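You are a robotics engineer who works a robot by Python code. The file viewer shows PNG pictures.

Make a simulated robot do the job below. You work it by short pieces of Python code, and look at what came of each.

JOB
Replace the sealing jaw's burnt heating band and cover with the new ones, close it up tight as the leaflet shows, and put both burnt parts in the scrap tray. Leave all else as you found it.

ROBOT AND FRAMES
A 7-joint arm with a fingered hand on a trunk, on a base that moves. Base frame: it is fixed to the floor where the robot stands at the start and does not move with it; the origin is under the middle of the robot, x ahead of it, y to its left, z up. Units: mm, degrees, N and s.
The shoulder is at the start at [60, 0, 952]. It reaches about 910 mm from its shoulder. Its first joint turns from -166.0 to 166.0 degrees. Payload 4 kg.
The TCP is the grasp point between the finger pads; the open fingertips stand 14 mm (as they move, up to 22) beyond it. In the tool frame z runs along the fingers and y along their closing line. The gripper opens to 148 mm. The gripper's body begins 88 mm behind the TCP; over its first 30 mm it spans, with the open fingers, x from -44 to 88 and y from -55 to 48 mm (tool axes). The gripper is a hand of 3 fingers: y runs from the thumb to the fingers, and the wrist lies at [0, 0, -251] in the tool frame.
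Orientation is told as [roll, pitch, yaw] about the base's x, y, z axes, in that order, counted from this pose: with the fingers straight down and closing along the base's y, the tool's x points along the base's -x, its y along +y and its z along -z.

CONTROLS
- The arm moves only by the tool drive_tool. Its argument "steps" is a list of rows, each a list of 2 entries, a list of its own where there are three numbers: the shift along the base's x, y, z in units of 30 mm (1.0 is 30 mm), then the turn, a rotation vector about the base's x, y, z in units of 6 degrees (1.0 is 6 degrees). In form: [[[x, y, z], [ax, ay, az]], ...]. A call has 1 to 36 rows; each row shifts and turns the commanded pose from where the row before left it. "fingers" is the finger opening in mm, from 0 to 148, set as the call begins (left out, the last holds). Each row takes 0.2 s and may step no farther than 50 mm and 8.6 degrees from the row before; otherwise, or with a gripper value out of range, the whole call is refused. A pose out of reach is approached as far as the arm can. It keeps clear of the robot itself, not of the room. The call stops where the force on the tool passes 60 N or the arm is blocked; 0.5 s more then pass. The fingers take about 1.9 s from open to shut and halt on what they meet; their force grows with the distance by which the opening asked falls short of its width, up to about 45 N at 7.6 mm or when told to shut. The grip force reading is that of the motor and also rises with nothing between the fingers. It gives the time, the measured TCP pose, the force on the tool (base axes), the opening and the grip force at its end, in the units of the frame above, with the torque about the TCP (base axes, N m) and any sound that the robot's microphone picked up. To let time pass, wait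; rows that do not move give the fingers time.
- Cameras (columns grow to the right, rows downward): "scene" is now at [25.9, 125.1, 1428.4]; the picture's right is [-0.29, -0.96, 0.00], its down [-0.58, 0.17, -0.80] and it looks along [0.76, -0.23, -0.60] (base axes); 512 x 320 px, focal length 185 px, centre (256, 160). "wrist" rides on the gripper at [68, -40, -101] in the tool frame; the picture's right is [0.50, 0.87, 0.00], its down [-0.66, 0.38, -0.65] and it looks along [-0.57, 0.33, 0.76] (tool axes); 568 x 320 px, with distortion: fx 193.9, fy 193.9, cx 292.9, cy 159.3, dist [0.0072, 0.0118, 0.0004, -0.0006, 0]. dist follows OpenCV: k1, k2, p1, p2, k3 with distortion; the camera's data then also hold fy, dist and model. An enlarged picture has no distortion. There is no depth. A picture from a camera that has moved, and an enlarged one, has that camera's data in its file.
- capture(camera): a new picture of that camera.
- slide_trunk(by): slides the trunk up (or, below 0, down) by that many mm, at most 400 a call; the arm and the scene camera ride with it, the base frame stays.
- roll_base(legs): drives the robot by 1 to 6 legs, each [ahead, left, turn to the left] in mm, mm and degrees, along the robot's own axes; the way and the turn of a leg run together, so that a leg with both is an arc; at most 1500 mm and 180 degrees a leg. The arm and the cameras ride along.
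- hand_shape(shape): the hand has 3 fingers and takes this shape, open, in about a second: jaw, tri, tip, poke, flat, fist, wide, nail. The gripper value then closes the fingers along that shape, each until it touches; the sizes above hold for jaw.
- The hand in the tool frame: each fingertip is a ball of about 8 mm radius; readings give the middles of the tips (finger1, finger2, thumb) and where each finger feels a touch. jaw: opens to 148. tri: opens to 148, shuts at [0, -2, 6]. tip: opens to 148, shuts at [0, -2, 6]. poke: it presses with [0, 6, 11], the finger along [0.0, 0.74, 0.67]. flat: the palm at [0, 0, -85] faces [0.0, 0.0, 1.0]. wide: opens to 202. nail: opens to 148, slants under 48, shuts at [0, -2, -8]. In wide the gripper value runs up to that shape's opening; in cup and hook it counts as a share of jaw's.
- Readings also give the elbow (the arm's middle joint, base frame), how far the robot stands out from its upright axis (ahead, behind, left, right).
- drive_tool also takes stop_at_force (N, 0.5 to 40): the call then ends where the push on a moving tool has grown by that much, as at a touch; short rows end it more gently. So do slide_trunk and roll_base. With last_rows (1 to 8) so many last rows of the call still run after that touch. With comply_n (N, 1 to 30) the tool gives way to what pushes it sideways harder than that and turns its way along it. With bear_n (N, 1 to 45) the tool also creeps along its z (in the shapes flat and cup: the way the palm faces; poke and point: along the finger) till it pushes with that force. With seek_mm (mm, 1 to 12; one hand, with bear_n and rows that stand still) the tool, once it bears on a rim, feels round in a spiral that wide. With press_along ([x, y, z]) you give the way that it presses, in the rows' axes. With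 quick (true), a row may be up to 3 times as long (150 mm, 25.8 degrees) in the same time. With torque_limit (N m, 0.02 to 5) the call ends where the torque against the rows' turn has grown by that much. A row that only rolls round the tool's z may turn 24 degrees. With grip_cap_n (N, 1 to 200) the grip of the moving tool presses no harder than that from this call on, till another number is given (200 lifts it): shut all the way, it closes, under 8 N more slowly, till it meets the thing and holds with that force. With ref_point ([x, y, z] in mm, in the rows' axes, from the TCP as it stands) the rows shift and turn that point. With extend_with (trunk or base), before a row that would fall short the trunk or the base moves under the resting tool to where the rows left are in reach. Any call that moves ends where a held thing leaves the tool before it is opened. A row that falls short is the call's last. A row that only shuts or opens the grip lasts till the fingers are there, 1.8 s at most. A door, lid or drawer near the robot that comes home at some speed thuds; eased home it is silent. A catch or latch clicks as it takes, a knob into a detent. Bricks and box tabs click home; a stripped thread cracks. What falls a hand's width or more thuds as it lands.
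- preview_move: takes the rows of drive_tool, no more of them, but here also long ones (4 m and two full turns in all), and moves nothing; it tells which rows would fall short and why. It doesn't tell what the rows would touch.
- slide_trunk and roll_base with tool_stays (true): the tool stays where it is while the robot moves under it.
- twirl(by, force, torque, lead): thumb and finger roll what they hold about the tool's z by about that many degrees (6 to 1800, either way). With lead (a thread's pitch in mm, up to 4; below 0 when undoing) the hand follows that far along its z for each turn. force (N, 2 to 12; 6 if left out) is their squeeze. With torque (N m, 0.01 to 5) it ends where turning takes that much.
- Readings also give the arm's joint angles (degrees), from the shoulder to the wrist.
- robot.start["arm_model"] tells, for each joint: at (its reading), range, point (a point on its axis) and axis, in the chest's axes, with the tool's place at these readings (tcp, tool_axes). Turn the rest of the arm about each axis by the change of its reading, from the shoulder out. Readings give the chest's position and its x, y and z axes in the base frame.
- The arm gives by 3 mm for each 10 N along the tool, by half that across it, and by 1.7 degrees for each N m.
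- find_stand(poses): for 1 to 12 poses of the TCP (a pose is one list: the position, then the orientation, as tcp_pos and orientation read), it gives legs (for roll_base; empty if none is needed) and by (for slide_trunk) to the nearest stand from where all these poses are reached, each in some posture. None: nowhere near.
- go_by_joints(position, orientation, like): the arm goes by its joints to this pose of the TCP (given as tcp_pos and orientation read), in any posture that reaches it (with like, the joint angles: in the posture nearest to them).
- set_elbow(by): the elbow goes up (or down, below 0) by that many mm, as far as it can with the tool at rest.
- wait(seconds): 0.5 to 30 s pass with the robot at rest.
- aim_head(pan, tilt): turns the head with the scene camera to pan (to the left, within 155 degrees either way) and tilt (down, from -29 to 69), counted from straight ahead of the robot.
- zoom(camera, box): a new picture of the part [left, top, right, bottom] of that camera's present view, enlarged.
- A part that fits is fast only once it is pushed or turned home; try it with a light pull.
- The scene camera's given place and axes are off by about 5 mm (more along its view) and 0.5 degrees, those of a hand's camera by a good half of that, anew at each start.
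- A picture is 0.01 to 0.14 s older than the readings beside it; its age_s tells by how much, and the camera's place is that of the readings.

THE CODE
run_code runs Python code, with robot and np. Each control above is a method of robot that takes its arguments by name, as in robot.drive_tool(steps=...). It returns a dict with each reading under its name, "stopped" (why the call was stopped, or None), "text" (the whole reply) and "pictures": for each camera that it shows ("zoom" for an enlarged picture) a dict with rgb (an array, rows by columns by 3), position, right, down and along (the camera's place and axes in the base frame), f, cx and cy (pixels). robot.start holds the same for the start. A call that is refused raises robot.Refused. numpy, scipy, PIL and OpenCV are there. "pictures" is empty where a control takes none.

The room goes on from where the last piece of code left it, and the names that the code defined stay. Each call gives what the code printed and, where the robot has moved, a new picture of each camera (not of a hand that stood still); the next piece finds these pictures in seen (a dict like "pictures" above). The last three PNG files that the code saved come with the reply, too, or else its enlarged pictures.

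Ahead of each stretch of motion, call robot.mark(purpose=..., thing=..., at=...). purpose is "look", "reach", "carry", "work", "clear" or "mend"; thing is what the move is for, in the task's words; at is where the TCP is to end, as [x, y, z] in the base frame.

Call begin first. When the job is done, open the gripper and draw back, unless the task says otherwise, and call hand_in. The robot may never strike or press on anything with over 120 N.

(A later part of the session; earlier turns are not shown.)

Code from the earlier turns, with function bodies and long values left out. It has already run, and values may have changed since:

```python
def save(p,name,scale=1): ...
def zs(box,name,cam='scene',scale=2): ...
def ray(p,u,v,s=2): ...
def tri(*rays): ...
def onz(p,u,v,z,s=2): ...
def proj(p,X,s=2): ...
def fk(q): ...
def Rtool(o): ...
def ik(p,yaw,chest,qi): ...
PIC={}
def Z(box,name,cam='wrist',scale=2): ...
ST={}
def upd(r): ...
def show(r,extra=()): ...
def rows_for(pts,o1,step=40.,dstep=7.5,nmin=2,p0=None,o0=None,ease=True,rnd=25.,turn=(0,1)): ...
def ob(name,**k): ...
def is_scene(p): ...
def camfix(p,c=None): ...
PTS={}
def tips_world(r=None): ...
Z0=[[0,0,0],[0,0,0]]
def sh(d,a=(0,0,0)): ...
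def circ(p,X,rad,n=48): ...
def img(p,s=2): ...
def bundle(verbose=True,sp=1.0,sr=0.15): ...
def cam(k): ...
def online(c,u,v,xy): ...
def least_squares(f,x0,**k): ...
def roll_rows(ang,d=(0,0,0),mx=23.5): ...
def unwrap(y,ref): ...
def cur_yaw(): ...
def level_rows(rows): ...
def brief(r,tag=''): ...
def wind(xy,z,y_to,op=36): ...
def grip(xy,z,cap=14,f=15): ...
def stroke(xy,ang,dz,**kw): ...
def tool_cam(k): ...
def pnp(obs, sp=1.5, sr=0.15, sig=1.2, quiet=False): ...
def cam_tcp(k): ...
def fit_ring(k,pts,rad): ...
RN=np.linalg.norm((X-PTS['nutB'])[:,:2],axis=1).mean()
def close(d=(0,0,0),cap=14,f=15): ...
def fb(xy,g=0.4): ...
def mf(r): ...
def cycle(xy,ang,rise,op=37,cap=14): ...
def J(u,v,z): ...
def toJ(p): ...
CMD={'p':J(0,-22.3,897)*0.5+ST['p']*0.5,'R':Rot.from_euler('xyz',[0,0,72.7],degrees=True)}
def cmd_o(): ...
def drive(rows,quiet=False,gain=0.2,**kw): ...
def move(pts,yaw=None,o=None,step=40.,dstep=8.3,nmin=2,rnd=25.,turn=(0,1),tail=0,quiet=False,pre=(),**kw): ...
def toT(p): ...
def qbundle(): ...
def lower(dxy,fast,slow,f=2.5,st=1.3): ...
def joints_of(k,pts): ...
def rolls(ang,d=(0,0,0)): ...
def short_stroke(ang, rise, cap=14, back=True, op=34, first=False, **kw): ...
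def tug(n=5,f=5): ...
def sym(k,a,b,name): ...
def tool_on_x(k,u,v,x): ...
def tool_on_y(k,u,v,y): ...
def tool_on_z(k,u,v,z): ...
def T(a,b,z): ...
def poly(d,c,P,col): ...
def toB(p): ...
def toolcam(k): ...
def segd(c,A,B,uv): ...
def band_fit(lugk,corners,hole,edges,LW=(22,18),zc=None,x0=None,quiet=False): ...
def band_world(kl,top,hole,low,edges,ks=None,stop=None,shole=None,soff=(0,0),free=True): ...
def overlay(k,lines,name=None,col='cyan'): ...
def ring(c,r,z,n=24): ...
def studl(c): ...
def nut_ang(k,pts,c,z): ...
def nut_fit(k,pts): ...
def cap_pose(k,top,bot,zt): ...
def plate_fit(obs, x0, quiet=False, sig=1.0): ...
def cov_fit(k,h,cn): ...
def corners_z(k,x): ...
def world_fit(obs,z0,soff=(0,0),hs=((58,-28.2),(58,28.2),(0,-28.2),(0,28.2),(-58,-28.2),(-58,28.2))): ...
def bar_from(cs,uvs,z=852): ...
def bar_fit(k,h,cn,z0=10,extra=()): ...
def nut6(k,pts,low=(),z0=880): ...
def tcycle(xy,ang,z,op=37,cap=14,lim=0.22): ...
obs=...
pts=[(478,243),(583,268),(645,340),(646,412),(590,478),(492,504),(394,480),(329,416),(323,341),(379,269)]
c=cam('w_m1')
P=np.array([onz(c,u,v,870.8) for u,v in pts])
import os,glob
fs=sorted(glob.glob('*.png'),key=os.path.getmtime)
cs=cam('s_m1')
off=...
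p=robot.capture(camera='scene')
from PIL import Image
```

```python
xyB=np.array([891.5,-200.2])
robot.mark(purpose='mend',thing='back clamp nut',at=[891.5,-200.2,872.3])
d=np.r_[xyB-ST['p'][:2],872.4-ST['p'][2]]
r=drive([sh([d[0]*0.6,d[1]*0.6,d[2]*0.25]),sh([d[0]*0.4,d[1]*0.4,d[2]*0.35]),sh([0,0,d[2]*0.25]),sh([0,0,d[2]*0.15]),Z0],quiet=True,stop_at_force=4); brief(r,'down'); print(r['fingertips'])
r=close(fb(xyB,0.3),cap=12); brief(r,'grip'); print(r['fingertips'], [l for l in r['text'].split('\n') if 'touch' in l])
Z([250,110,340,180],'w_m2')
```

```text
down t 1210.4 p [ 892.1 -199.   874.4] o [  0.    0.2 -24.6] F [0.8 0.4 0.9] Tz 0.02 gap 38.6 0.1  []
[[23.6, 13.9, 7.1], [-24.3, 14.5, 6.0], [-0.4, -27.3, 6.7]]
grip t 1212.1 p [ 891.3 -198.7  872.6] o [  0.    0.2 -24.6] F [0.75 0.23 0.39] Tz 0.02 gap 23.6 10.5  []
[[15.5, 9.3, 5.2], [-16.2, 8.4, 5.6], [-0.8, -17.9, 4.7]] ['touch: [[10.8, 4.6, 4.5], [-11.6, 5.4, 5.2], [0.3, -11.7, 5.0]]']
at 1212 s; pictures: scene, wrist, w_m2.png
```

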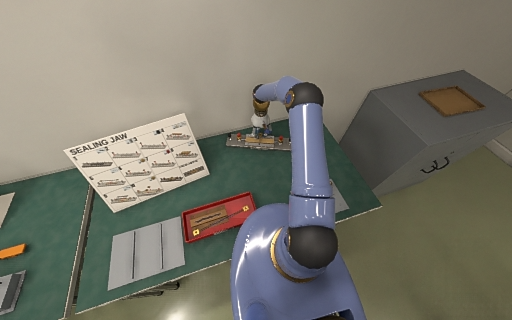

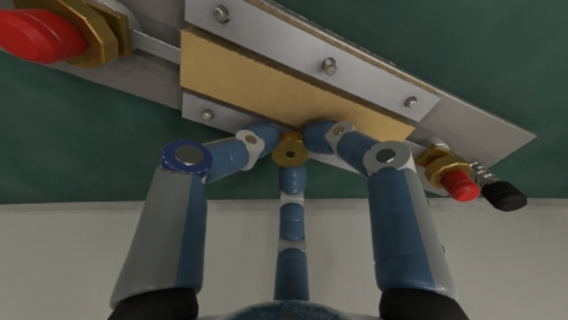

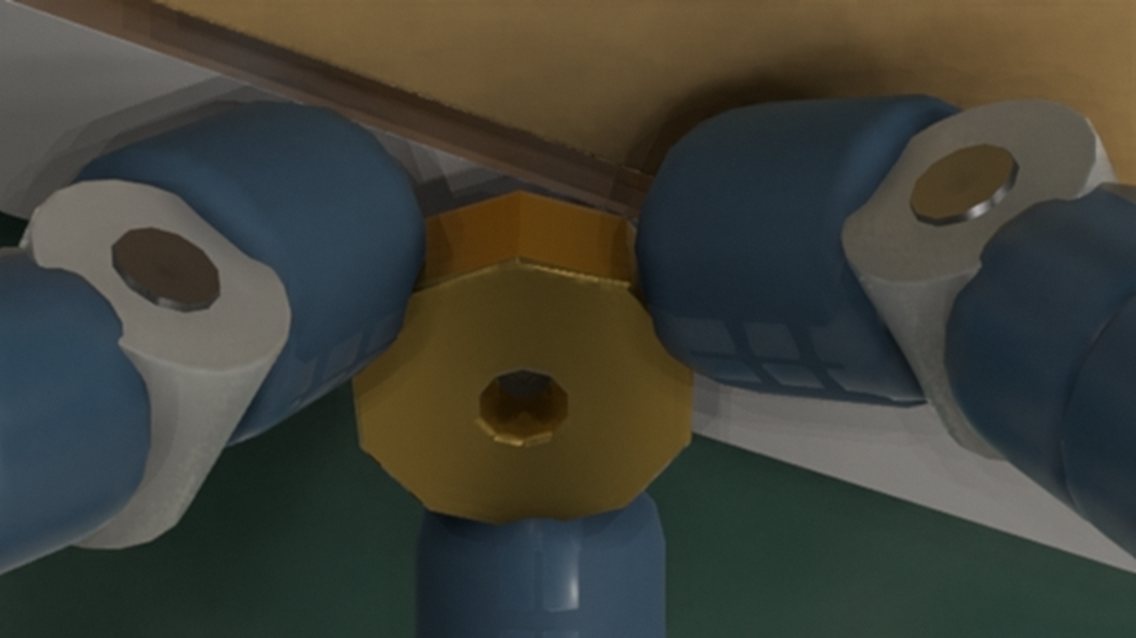

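```python
robot.mark(purpose='work',thing='back clamp nut',at=[891.5,-199.5,871.0])
r=drive([sh([0,0,-0.6]),sh([0,0,-0.6]),sh([0,0,-0.3]),Z0,Z0,Z0],fingers=10,grip_cap_n=26,quiet=True); brief(r,'squeeze'); print(r['fingertips'], [l for l in r['text'].split('\n') if 'touch' in l],CMD['p'])
Z([250,110,340,180],'w_m3')
```

```text
squeeze t 1213.5 p [ 891.7 -199.7  872.2] o [  0.    0.2 -24.6] F [-0.3   0.89  3.23] Tz 0.02 gap 23.6 25.6  []
[[14.4, 8.9, 4.0], [-14.8, 10.6, 4.3], [0.2, -16.4, 4.5]] ['touch: [[10.4, 6.2, 5.5], [-10.8, 5.3, 3.8], [0.1, -12.5, 5.5]]'] [ 891.46 -199.54  871.21]
at 1214 s; pictures: scene, wrist, w_m3.png
```

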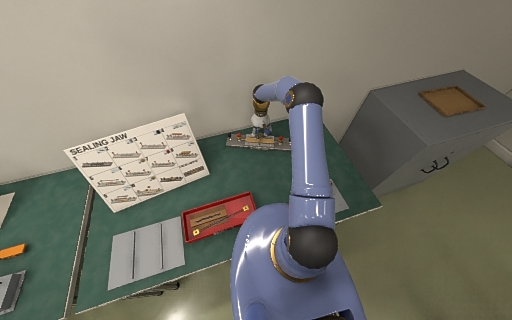

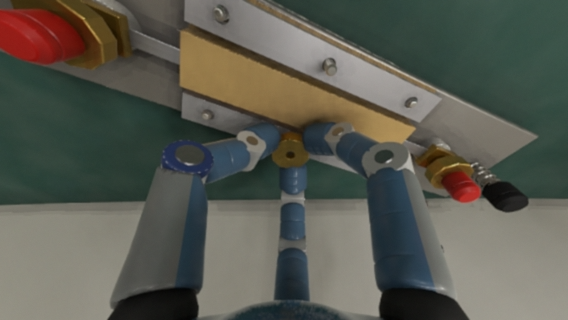

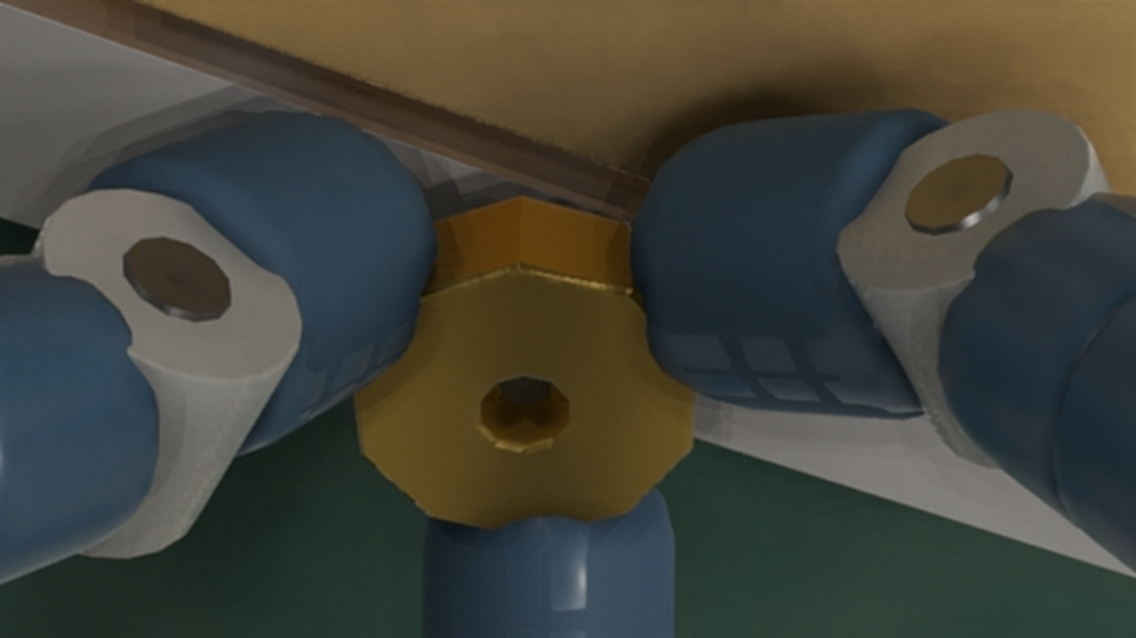

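```python
r=drive([sh([0,0,-0.05],[0,0,-4.5])]*8+[Z0,Z0],quiet=True,torque_limit=0.42); brief(r,'turn'); print(r['wrist_torque'],r['fingertips'], [l for l in r['text'].split('\n') if 'touch' in l],CMD['p'])
Z([250,110,340,180],'w_m4')
```

```text
turn t 1216.4 p [ 884.1 -197.9  870.4] o [ -0.6   0.3 -60.2] F [-15.56   5.37   2.87] Tz 0.0 gap 19.3 25.7  []
[0.0, 0.05, 0.0] [[12.4, 4.9, 3.0], [-9.6, -10.2, -2.0], [-0.1, -10.2, 1.9]] ['touch: [[7.3, 4.1, 3.6], -, [-2.1, -6.3, 3.1]]'] [ 891.46 -199.54  870.81]
at 1216 s; pictures: scene, wrist, w_m4.png
```

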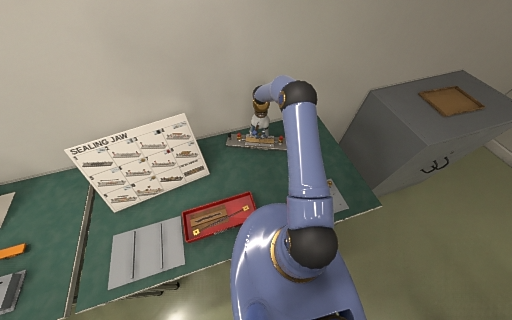

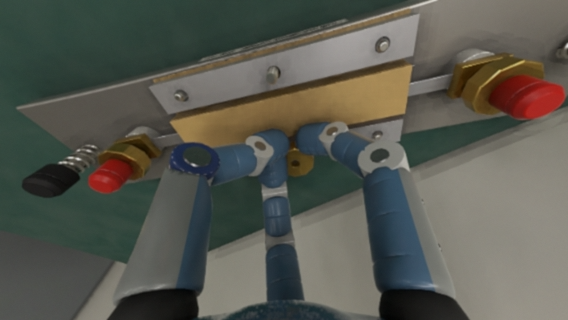

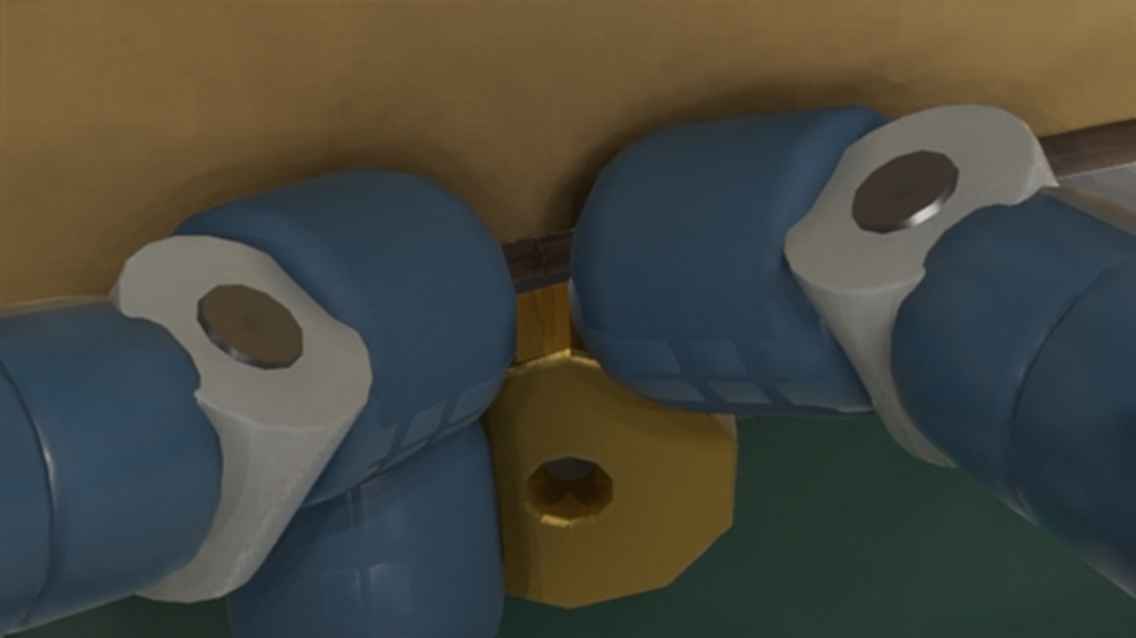

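```python
robot.mark(purpose='clear',thing='back clamp nut',at=[886,-198.5,895])
r=drive([sh([-4.5,1,2.5]),sh([0,0,5]),sh([0,0,7]),sh([0,0,9])],fingers=34,grip_cap_n=14,quiet=True,gain=0); brief(r,'free'); print(r['fingertips'])
print(CMD['p'],cmd_o())
Z([150,0,470,220],'w_m5p'); Z([250,110,340,180],'w_m5'); Z([225,120,300,166],'s_m5','scene')
print(robot.preview_move(steps=[sh([-100,-60,35],[0,0,20]),sh([-228,-189,-50],[0,0,60])])['text'])
```

```text
free t 1217.7 p [ 886.4 -199.3  893.4] o [ -0.1   0.  -60.2] F [ 0.2 -0.7 -0.1] Tz 0.02 gap 32.6 0.0  []
[[20.7, 12.3, 5.7], [-20.7, 7.3, 5.2], [0.4, -23.2, 5.9]]
[ 886.96 -198.54  894.31] [ -0.03   0.16 -60.68]
every row is in reach
fingertips at the last pose, as now bent (base frame): [[535.0, -444.0, 874.0], [576.0, -434.0, 874.0], [567.0, -470.0, 873.0]]
at 1218 s; pictures: scene, wrist, w_m5p.png, w_m5.png, s_m5.png
```

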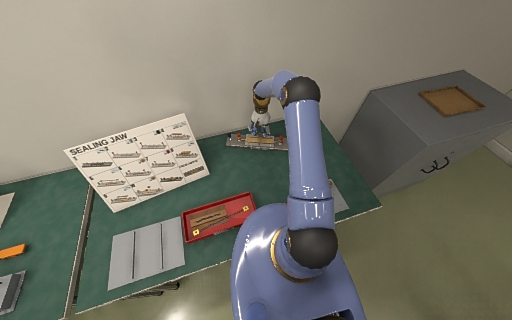

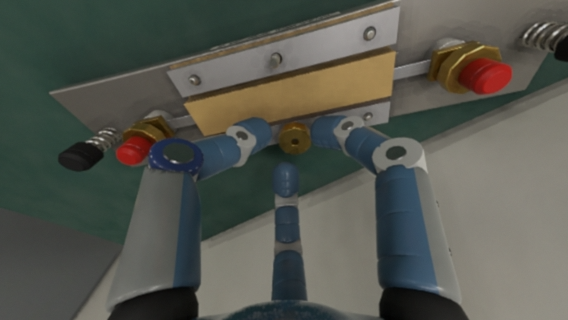

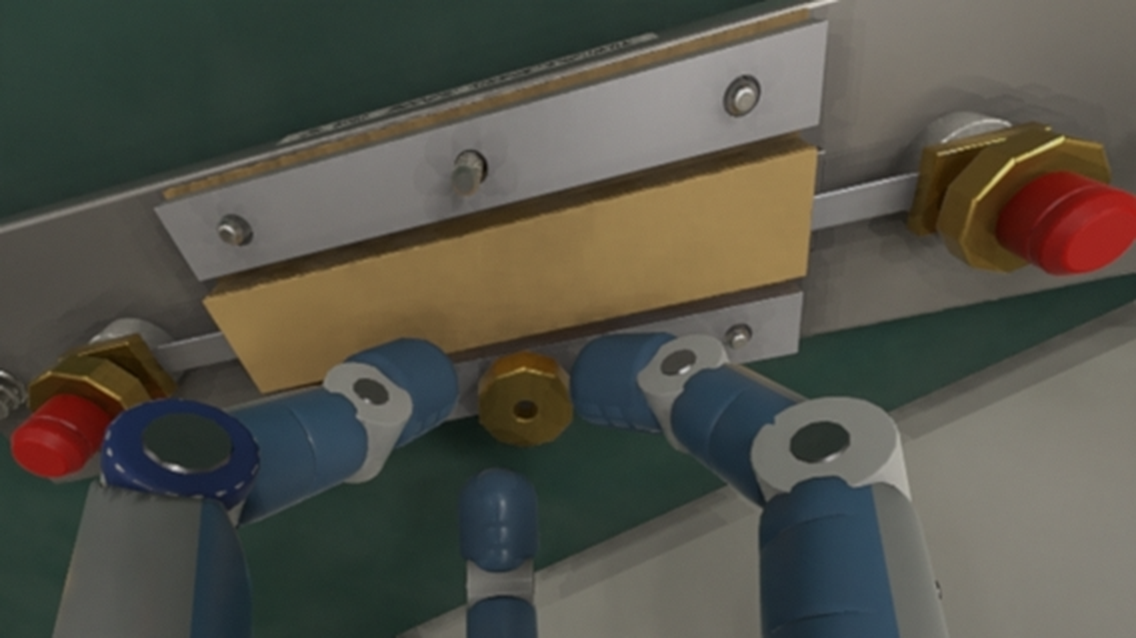

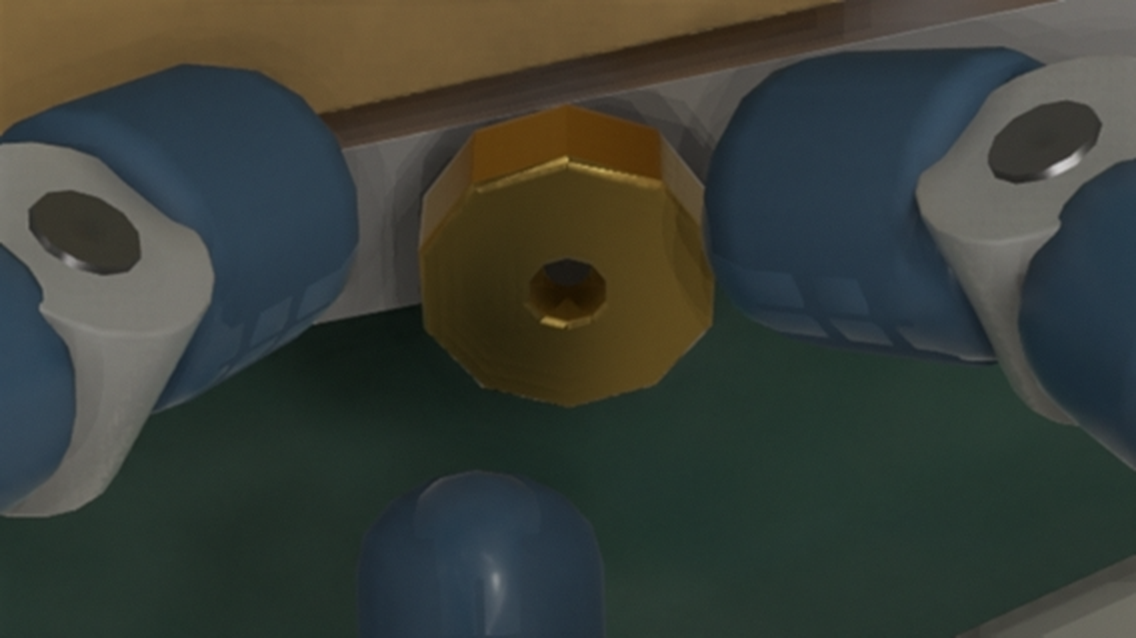

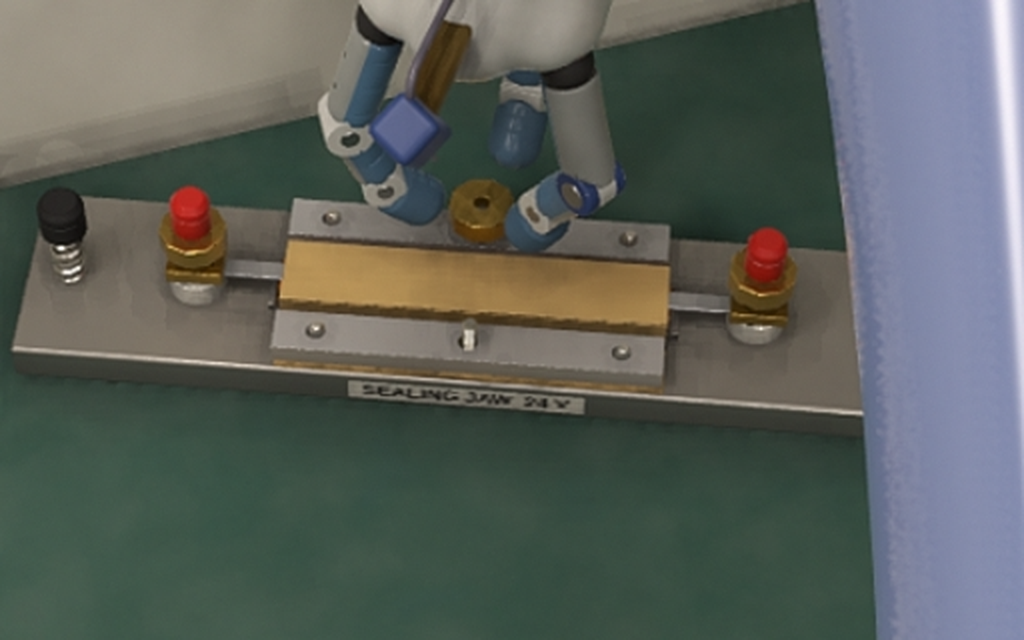

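```python
obs=[('w_m5p',(229,233),'pinFR'),('w_m5p',(746,100),'pinFL'),('w_m5p',(738,340),'pinBL'),('w_m5p',(465,182),'studF')]
pnp(obs); print(cam_tcp('w_m5p'),ST['p'],ST['o'])
robot.mark(purpose='reach',thing='front clamp nut',at=[558.9,-447.5,852])
r=move([[860,-205,932],[600,-418,925],[558.9,-447.5,876]],yaw=22,step=42,rnd=30,turn=(0.1,0.9),tail=6,fingers=34,quiet=True); brief(r,'hover')
Z([150,0,470,180],'w_n1p'); Z([225,75,365,195],'w_n1')
```

```text
pose fix [-1.21  1.74  0.96] [-0.08  0.01  0.07] res [-1.48  0.71 -2.37 -1.16  0.93  1.2   3.14 -0.48]
(array([ 885.07, -198.02,  894.47]), array([ -0.17,   0.06, -60.16])) [ 886.4 -199.3  893.4] [ -0.1   0.  -60.2]
hover t 1221.9 p [ 559.2 -447.8  876.9] o [-0.3  0.1 22.3] F [-0.7 -0.2  0.4] Tz 0.02 gap 34.6 0.0  []
at 1222 s; pictures: scene, wrist, w_n1p.png, w_n1.png
```

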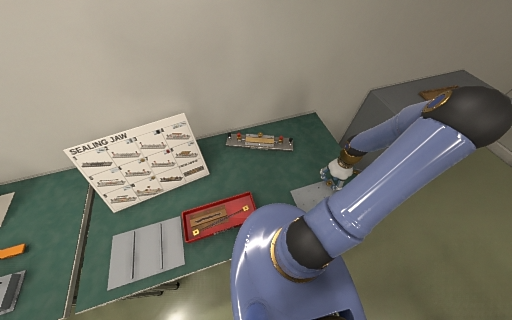

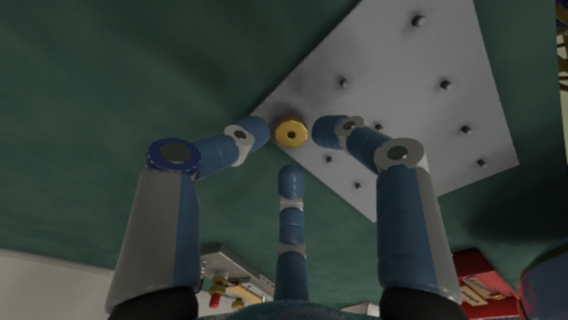

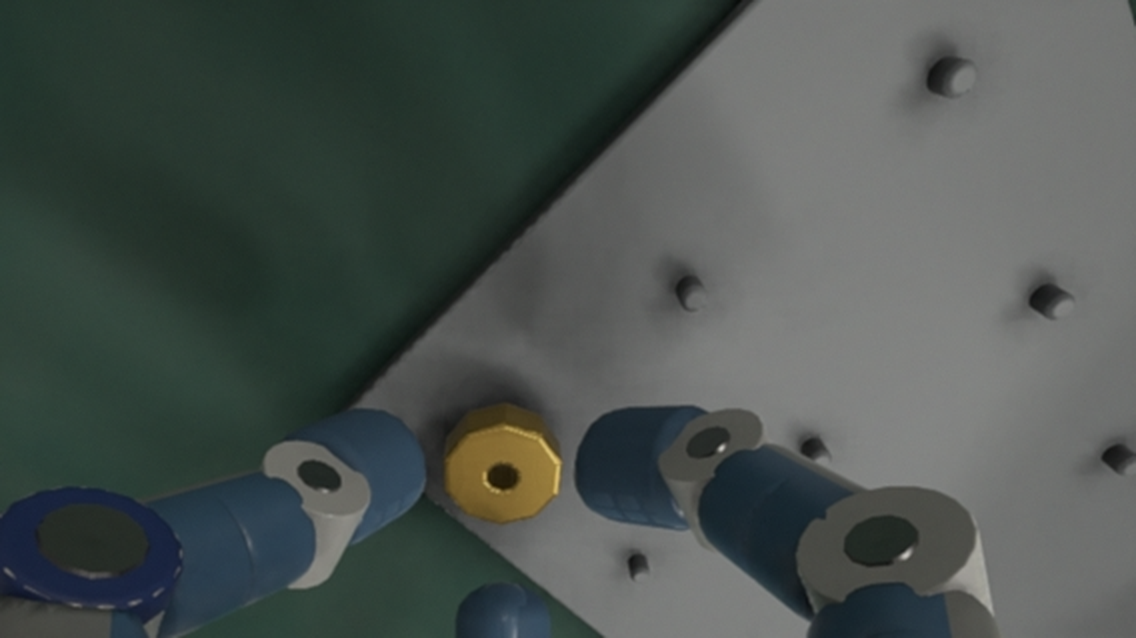

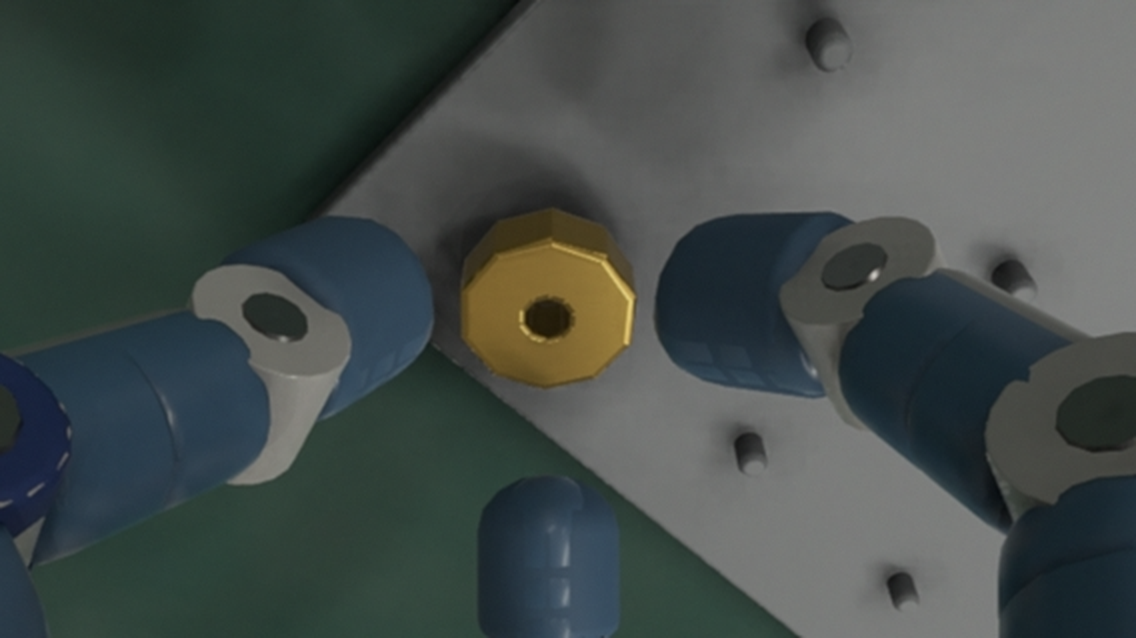

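```python
c=cam('w_n1p')
for n in ['peg11','peg10','peg7','peg6','peg2','peg9']: print(n,proj(c,PTS[n]))
print(proj(cam('w_n1'),PTS['peg1']))
obs=[('w_n1p',(961,79),'peg11'),('w_n1p',(1061,308),'peg10'),('w_n1p',(694,299),'peg7'),('w_n1',(1022,290),'peg6'),('w_n1',(753,464),'peg2'),('w_n1',(906,601),'peg1')]
pnp(obs); t,e=cam_tcp('w_n1'); print(t,e)
n=onz(cam('w_n1'),547,318,850.4); print(n,n-t)
Z([225,120,300,166],'s_n1','scene')
```

```text
peg11 [958.86  74.87]
peg10 [1059.38  303.52]
peg7 [693.22 295.39]
peg6 [819.17 457.14]
peg2 [638.59 572.02]
peg9 [1129.31  463.1 ]
[905.72 599.29]
pose fix [ 0.01 -0.81 -0.28] [ 0.03 -0.02  0.03] res [-0.19 -0.02 -0.43 -1.43  1.01 -0.68 -0.62  2.47 -0.59 -1.37  1.03  0.43]
[ 558.4  -447.61  876.13] [-0.31  0.14 22.29]
[ 559.4  -447.46  850.4 ] [  1.     0.16 -25.73]
at 1222 s; pictures: s_n1.png
```

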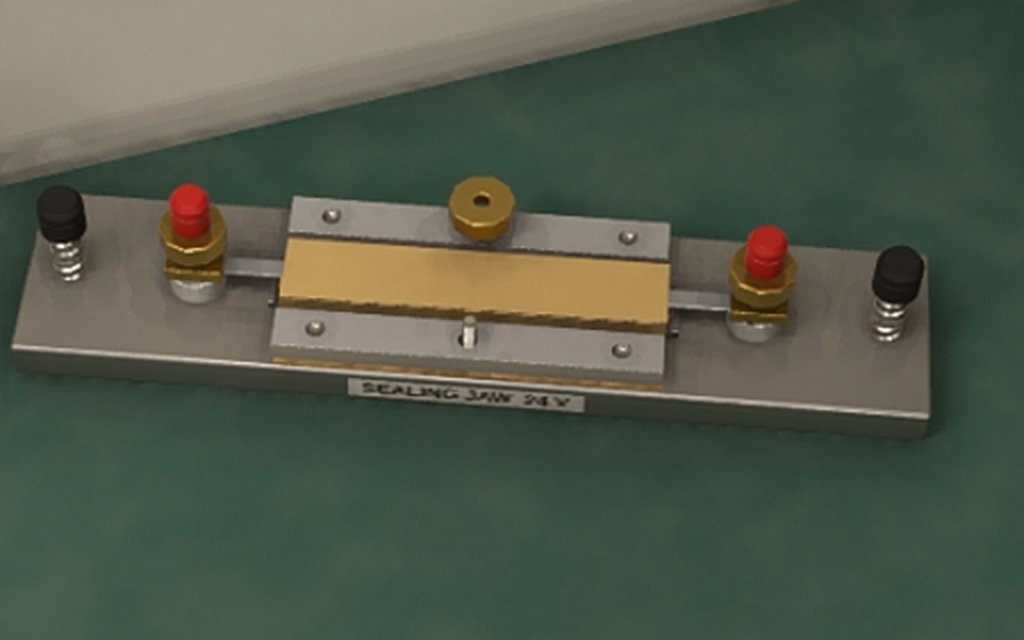

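```python
rows=[sh([0.8,0.2,-9]),sh([0,0,-8]),sh([0,0,-4.2]),sh([0,0,-2]),sh([0,0,-0.9]),Z0]
r=drive(rows,quiet=True); brief(r,'down')
r=close(cap=14); brief(r,'grip'); print(r['fingertips'], [l for l in r['text'].split('\n') if 'touch' in l])
Z([250,110,340,180],'w_n2')
```

```text
down t 1223.3 p [ 560.1 -447.6  853.2] o [-0.3  0.1 22.3] F [ 0.3 -0.2 -0.1] Tz 0.0 gap 34.6 0.0  []
grip t 1225.0 p [ 560.1 -447.4  853.2] o [-0.3  0.1 22.3] F [-0.02  0.32  0.  ] Tz 0.01 gap 22.8 9.6  []
[[16.9, 9.1, 5.4], [-15.5, 8.9, 5.2], [0.8, -15.8, 4.8]] ['touch: [[13.4, 6.0, 5.4], [-10.3, 7.8, 4.4], [0.4, -9.7, 5.2]]']
at 1225 s; pictures: scene, wrist, w_n2.png
```

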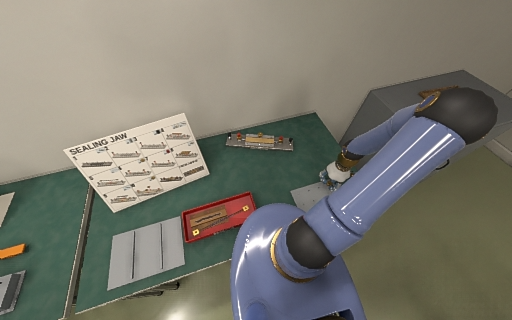

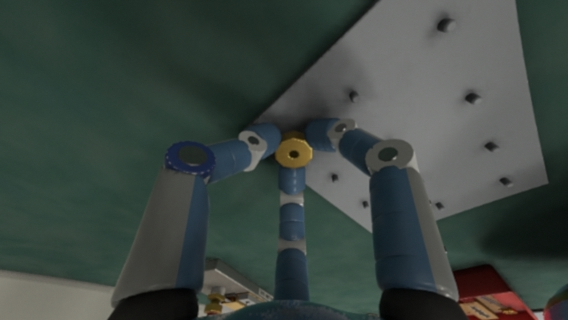

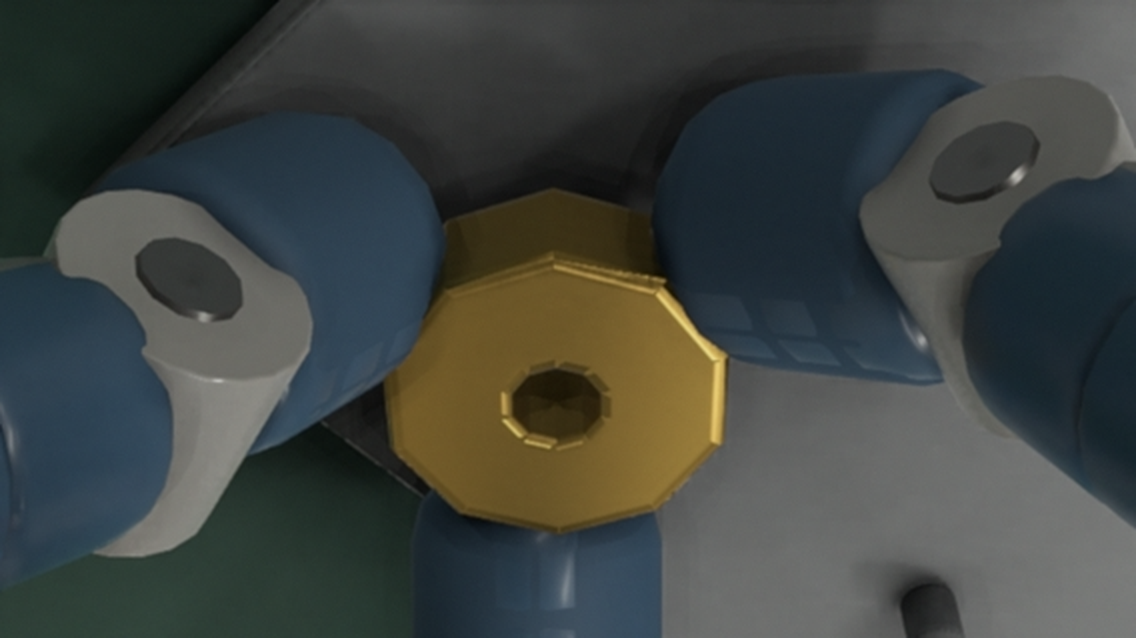

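```python
robot.mark(purpose='carry',thing='front clamp nut',at=[838.5,-183.0,877])
p=CMD['p'].copy()
pre=[sh([0,0,3]),sh([0,0,5]),sh([0,0,8])]
r=move([[p[0],p[1],912],[800,-218,922],[838.5,-183.0,893]],yaw=70,step=40,rnd=28,turn=(0.1,0.85),tail=6,pre=pre,quiet=True); brief(r,'hover'); print(r['fingertips']); print([l for l in r['text'].split('\n') if 'joints allow' in l])
Z([150,0,470,220],'w_n3p'); Z([250,110,340,180],'w_n3'); Z([250,128,272,143],'s_n3','scene')
```

```text
hover t 1229.3 p [ 839.2 -183.5  893. ] o [ 0.2 -0.2 70.1] F [ 0.3  0.  -0.6] Tz 0.0 gap 23.3 9.9  []
[[16.9, 9.1, 5.4], [-15.4, 8.6, 4.5], [0.8, -15.8, 4.8]]
["joints allow a turn about the tool's z of: [360.0, -50.0]"]
at 1229 s; pictures: scene, wrist, w_n3p.png, w_n3.png, s_n3.png
```

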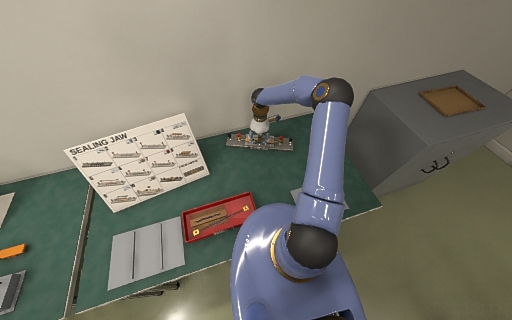

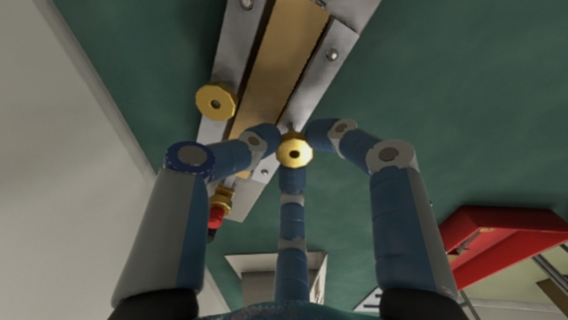

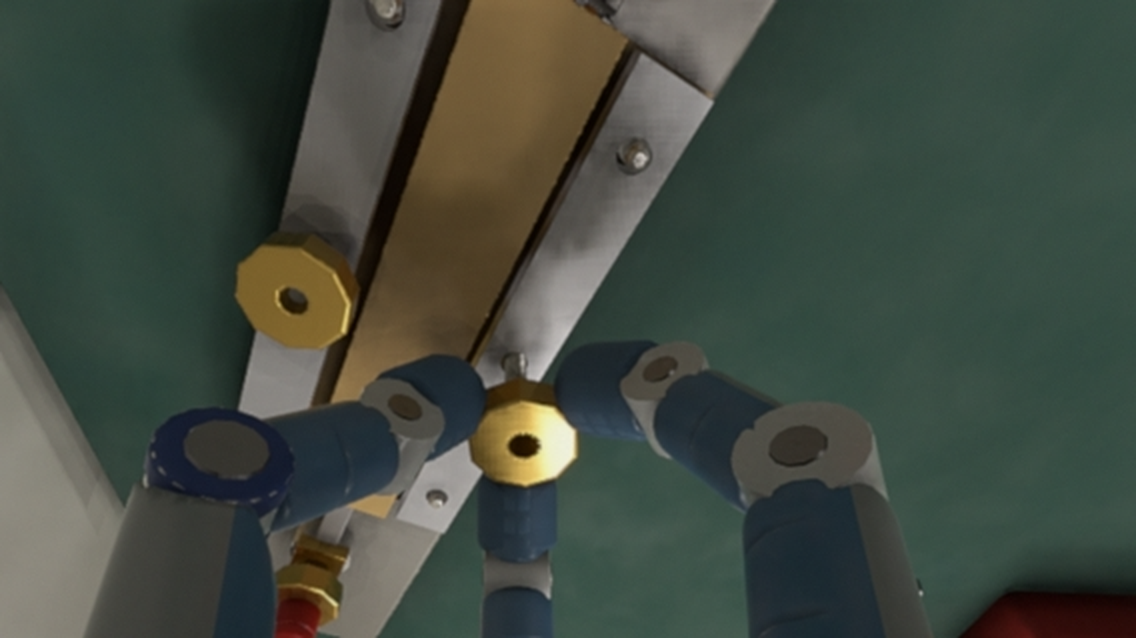

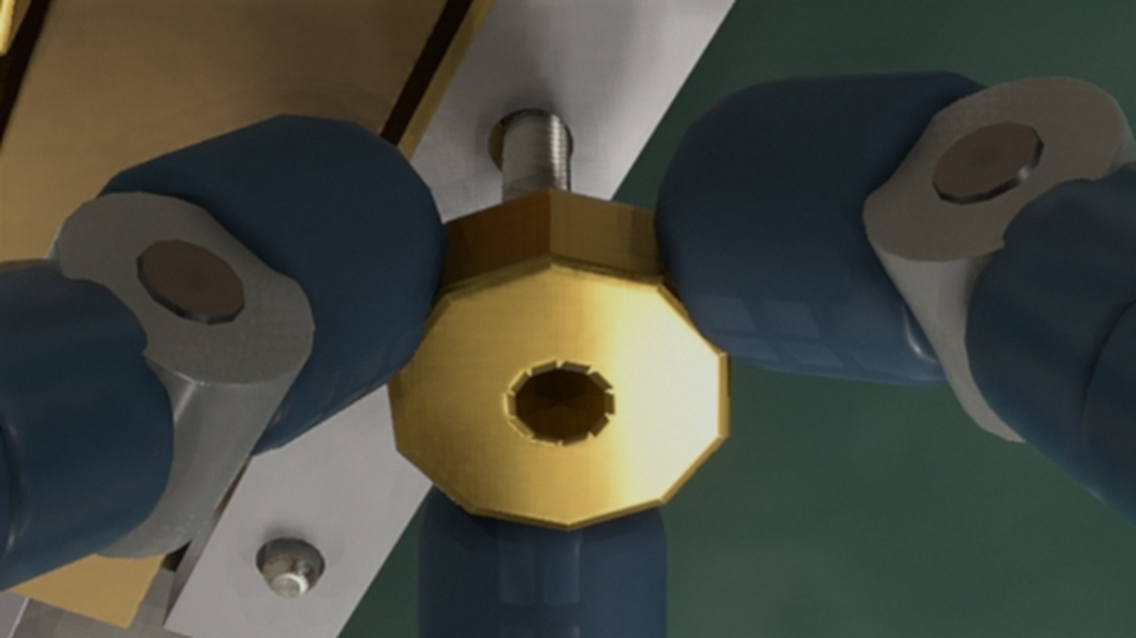

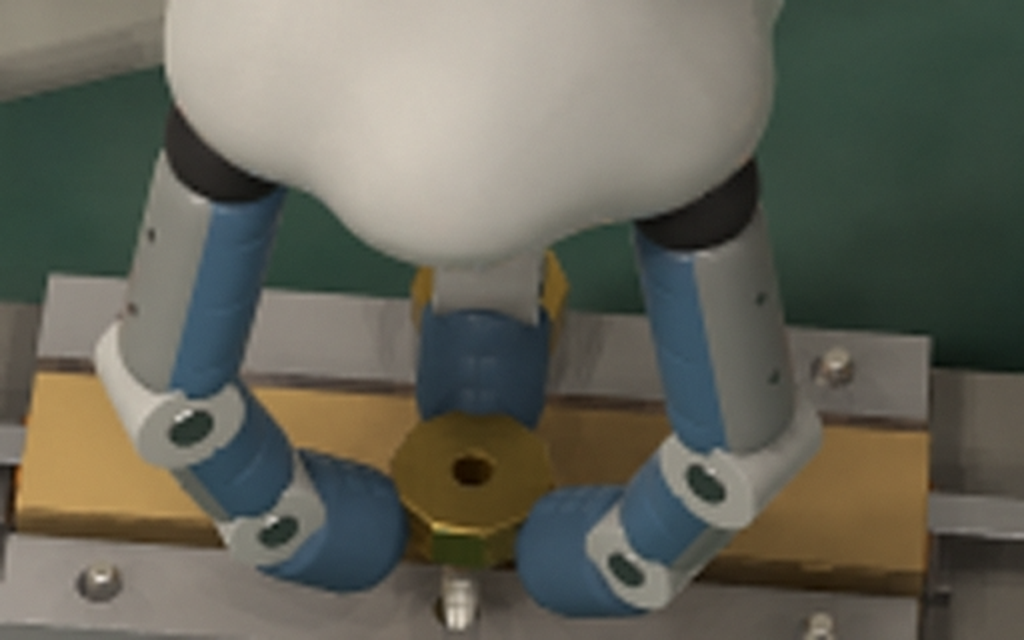

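```python
obs=[('w_n3p',(386,13),'pinBR'),('w_n3p',(639,160),'pinFR'),('w_n3',(290,585),'pinFL'),('w_n3p',(292,300),'nutB')]
pnp(obs); t,e=cam_tcp('w_n3'); print(t,e)
c=cam('w_n3'); cs=cam('s_n3')
for z in (855,860,866.3): print('stud proj',z,proj(c,np.r_[PTS['studF'][:2],z]))
print('mid pins',(PTS['pinFL']+PTS['pinFR'])/2,PTS['studF'])
offs=[proj(cs,PTS[nm])-np.array(uv) for nm,uv in [('pinFL',(99,574)),('pinBR',(836,360)),('pinFR',(821,622))]]; print(offs); off=np.mean(offs,0)
print('stud in scene',proj(cs,PTS['studF'])-off, proj(cs,np.r_[PTS['studF'][:2],855])-off)
n,res=tri(ray(cs,472+off[0]-0.5,470+off[1]-0.5),ray(c,560,403)); print('nut top',n,res,n-t)
print('assume 2 below',onz(c,560,403,t[2]-2.0))
pts=[(551,262),(663,281),(727,353),(729,437),(668,505),(569,530),(464,513),(398,450),(389,368),(446,291)]
print(fit_ring('w_n3',pts,RN))
Z([276,112,308,134],'w_n3b')
```

```text
pose fix [-1.58  0.4   1.11] [-0.12  0.    0.11] res [-1.54 -3.01 -0.82  2.57  0.27 -0.47  2.4   2.15]
[ 837.87 -183.45  893.75] [ 0.    0.21 70.26]
stud proj 855 [531.37 151.82]
stud proj 860 [531.09 182.01]
stud proj 866.3 [530.73 222.25]
mid pins [ 837.86 -182.38  858.53] [ 838.29 -181.85  866.26]
[array([-3.5,  4. ]), array([-6.68,  4.75]), array([-6.72,  7.78])]
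stud in scene [456.3  566.53] [455.24 610.45]
nut top [ 836.37 -183.53  892.1 ] [0.1, 0.1] [-1.5  -0.08 -1.65]
assume 2 below [ 836.25 -183.36  891.75]
(array([ 836.03, -182.39,  890.75]), array([-0.23,  0.21, -0.1 ,  0.04,  0.09, -0.27,  0.19,  0.01, -0.06,  0.09]))
at 1229 s; pictures: w_n3b.png
```

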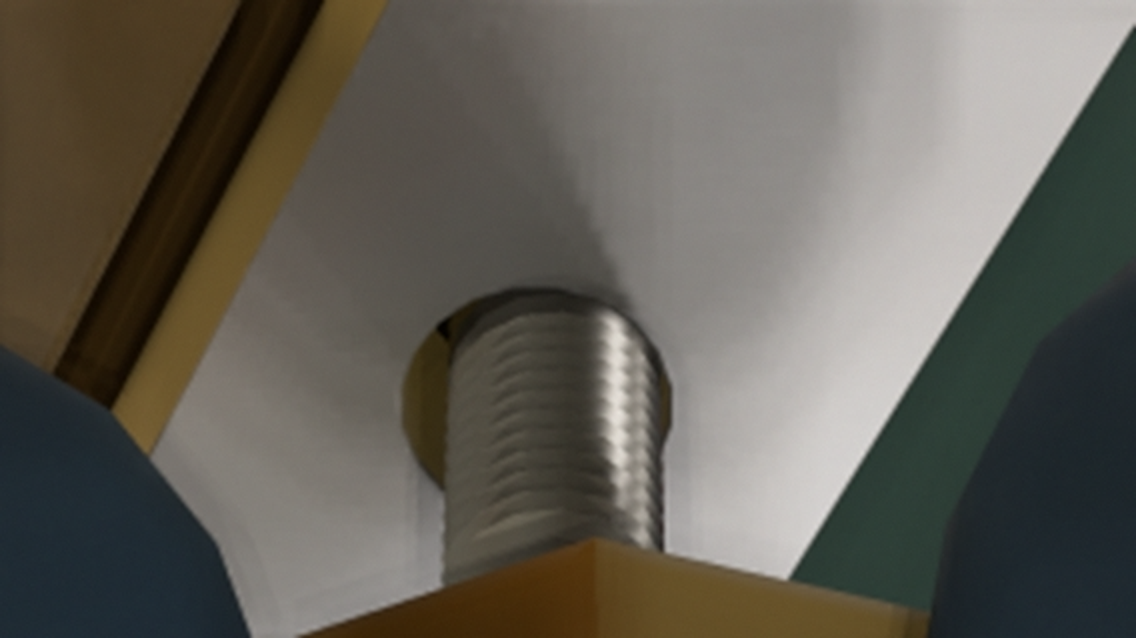

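```python
Z([272,132,316,172],'w_n3c')
```

```text
at 1229 s; pictures: w_n3c.png
```

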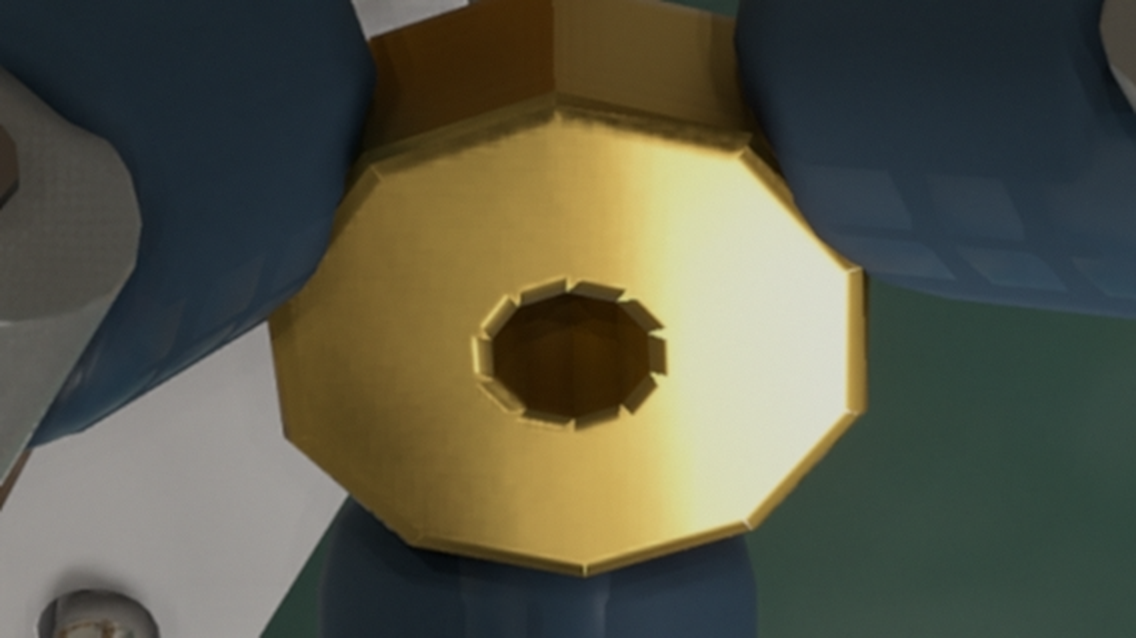

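View /workdir/runs/start0/w_n2.png

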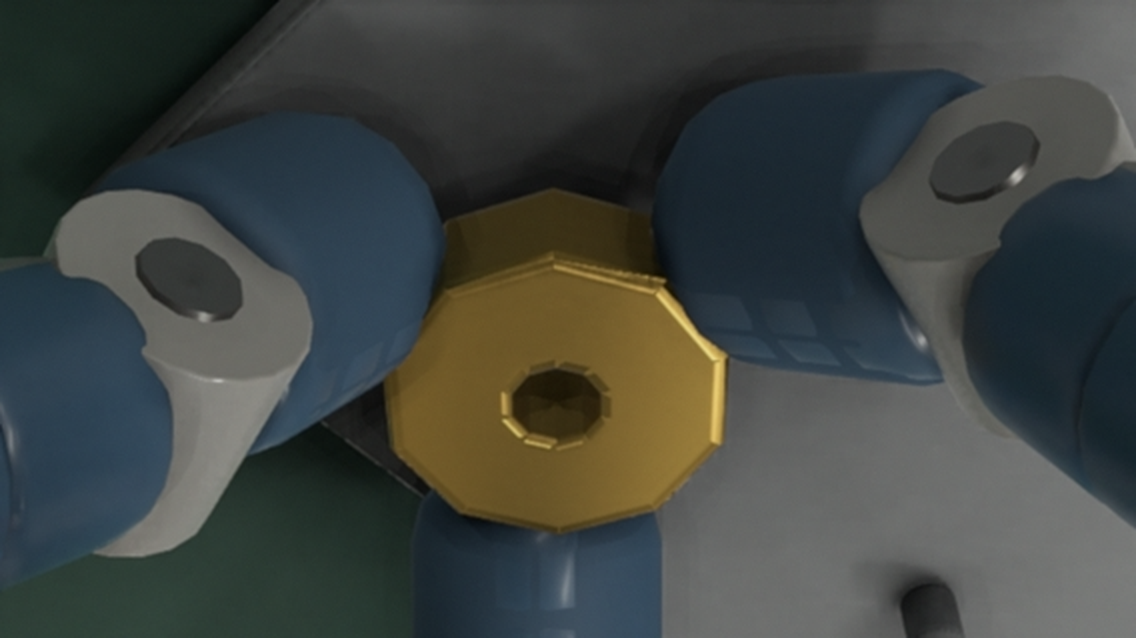

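```python
p2=[(554,252),(666,277),(728,357),(723,445),(660,513),(559,535),(458,514),(393,449),(385,362),(441,281)]
x2=nut6('w_n2',p2,low=[(0,(553,188))])
p3=[(550,255),(663,277),(729,352),(730,437),(669,506),(569,530),(463,513),(397,450),(388,366),(441,287)]
x3=nut6('w_n3',p3,low=[(0,(550,188))])
print(cam_tcp('w_n2'),cam_tcp('w_n3'))
```

```text
top [ 559.29 -447.61  850.35] tilt [ 1.84 -1.3 ] h 8.223591352682709 bottom [ 559.66 -447.08  834.06] res [-0.3 -0.8 -0.7  1.3  0.5 -0.8  0.7 -0.5 -0.6 -0.7  0.2  1.1  0.6  0.  -0.9 -0.4 -1.1 -0.9  1.3  0.9  0.3  0.7  0.7]
top [ 836.29 -183.69  892.09] tilt [0.17 0.43] h 8.145653249642136 bottom [ 836.17 -183.65  875.79] res [ 0.1 -0.8  0.   0.8  0.9 -0.6 -0.3  0.1 -1.2 -0.7 -0.4  1.   2.2 -0.4 -0.1  0.1 -1.8 -0.4  0.3  0.5  0.2  0.4  0.5]
(array([ 560.29, -448.53,  852.  ]), array([-0.31,  0.15, 22.27])) (array([ 837.87, -183.45,  893.75]), array([ 0.  ,  0.21, 70.26]))
at 1229 s; pictures: none, as the robot has not moved
```

```python
r=drive([sh([1.4,1.2,-3.5]),sh([0,0,-2.5]),sh([0,0,-1.2]),Z0],quiet=True); brief(r,'near')
Z([150,0,470,220],'w_n4p'); Z([250,110,340,180],'w_n4'); Z([250,128,272,143],'s_n4','scene')
```

```text
near t 1230.2 p [ 839.9 -181.7  884.4] o [ 0.2 -0.1 70.1] F [ 0.4  0.6 -0.1] Tz 0.0 gap 23.3 10.0  []
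at 1230 s; pictures: scene, wrist, w_n4p.png, w_n4.png, s_n4.png
```

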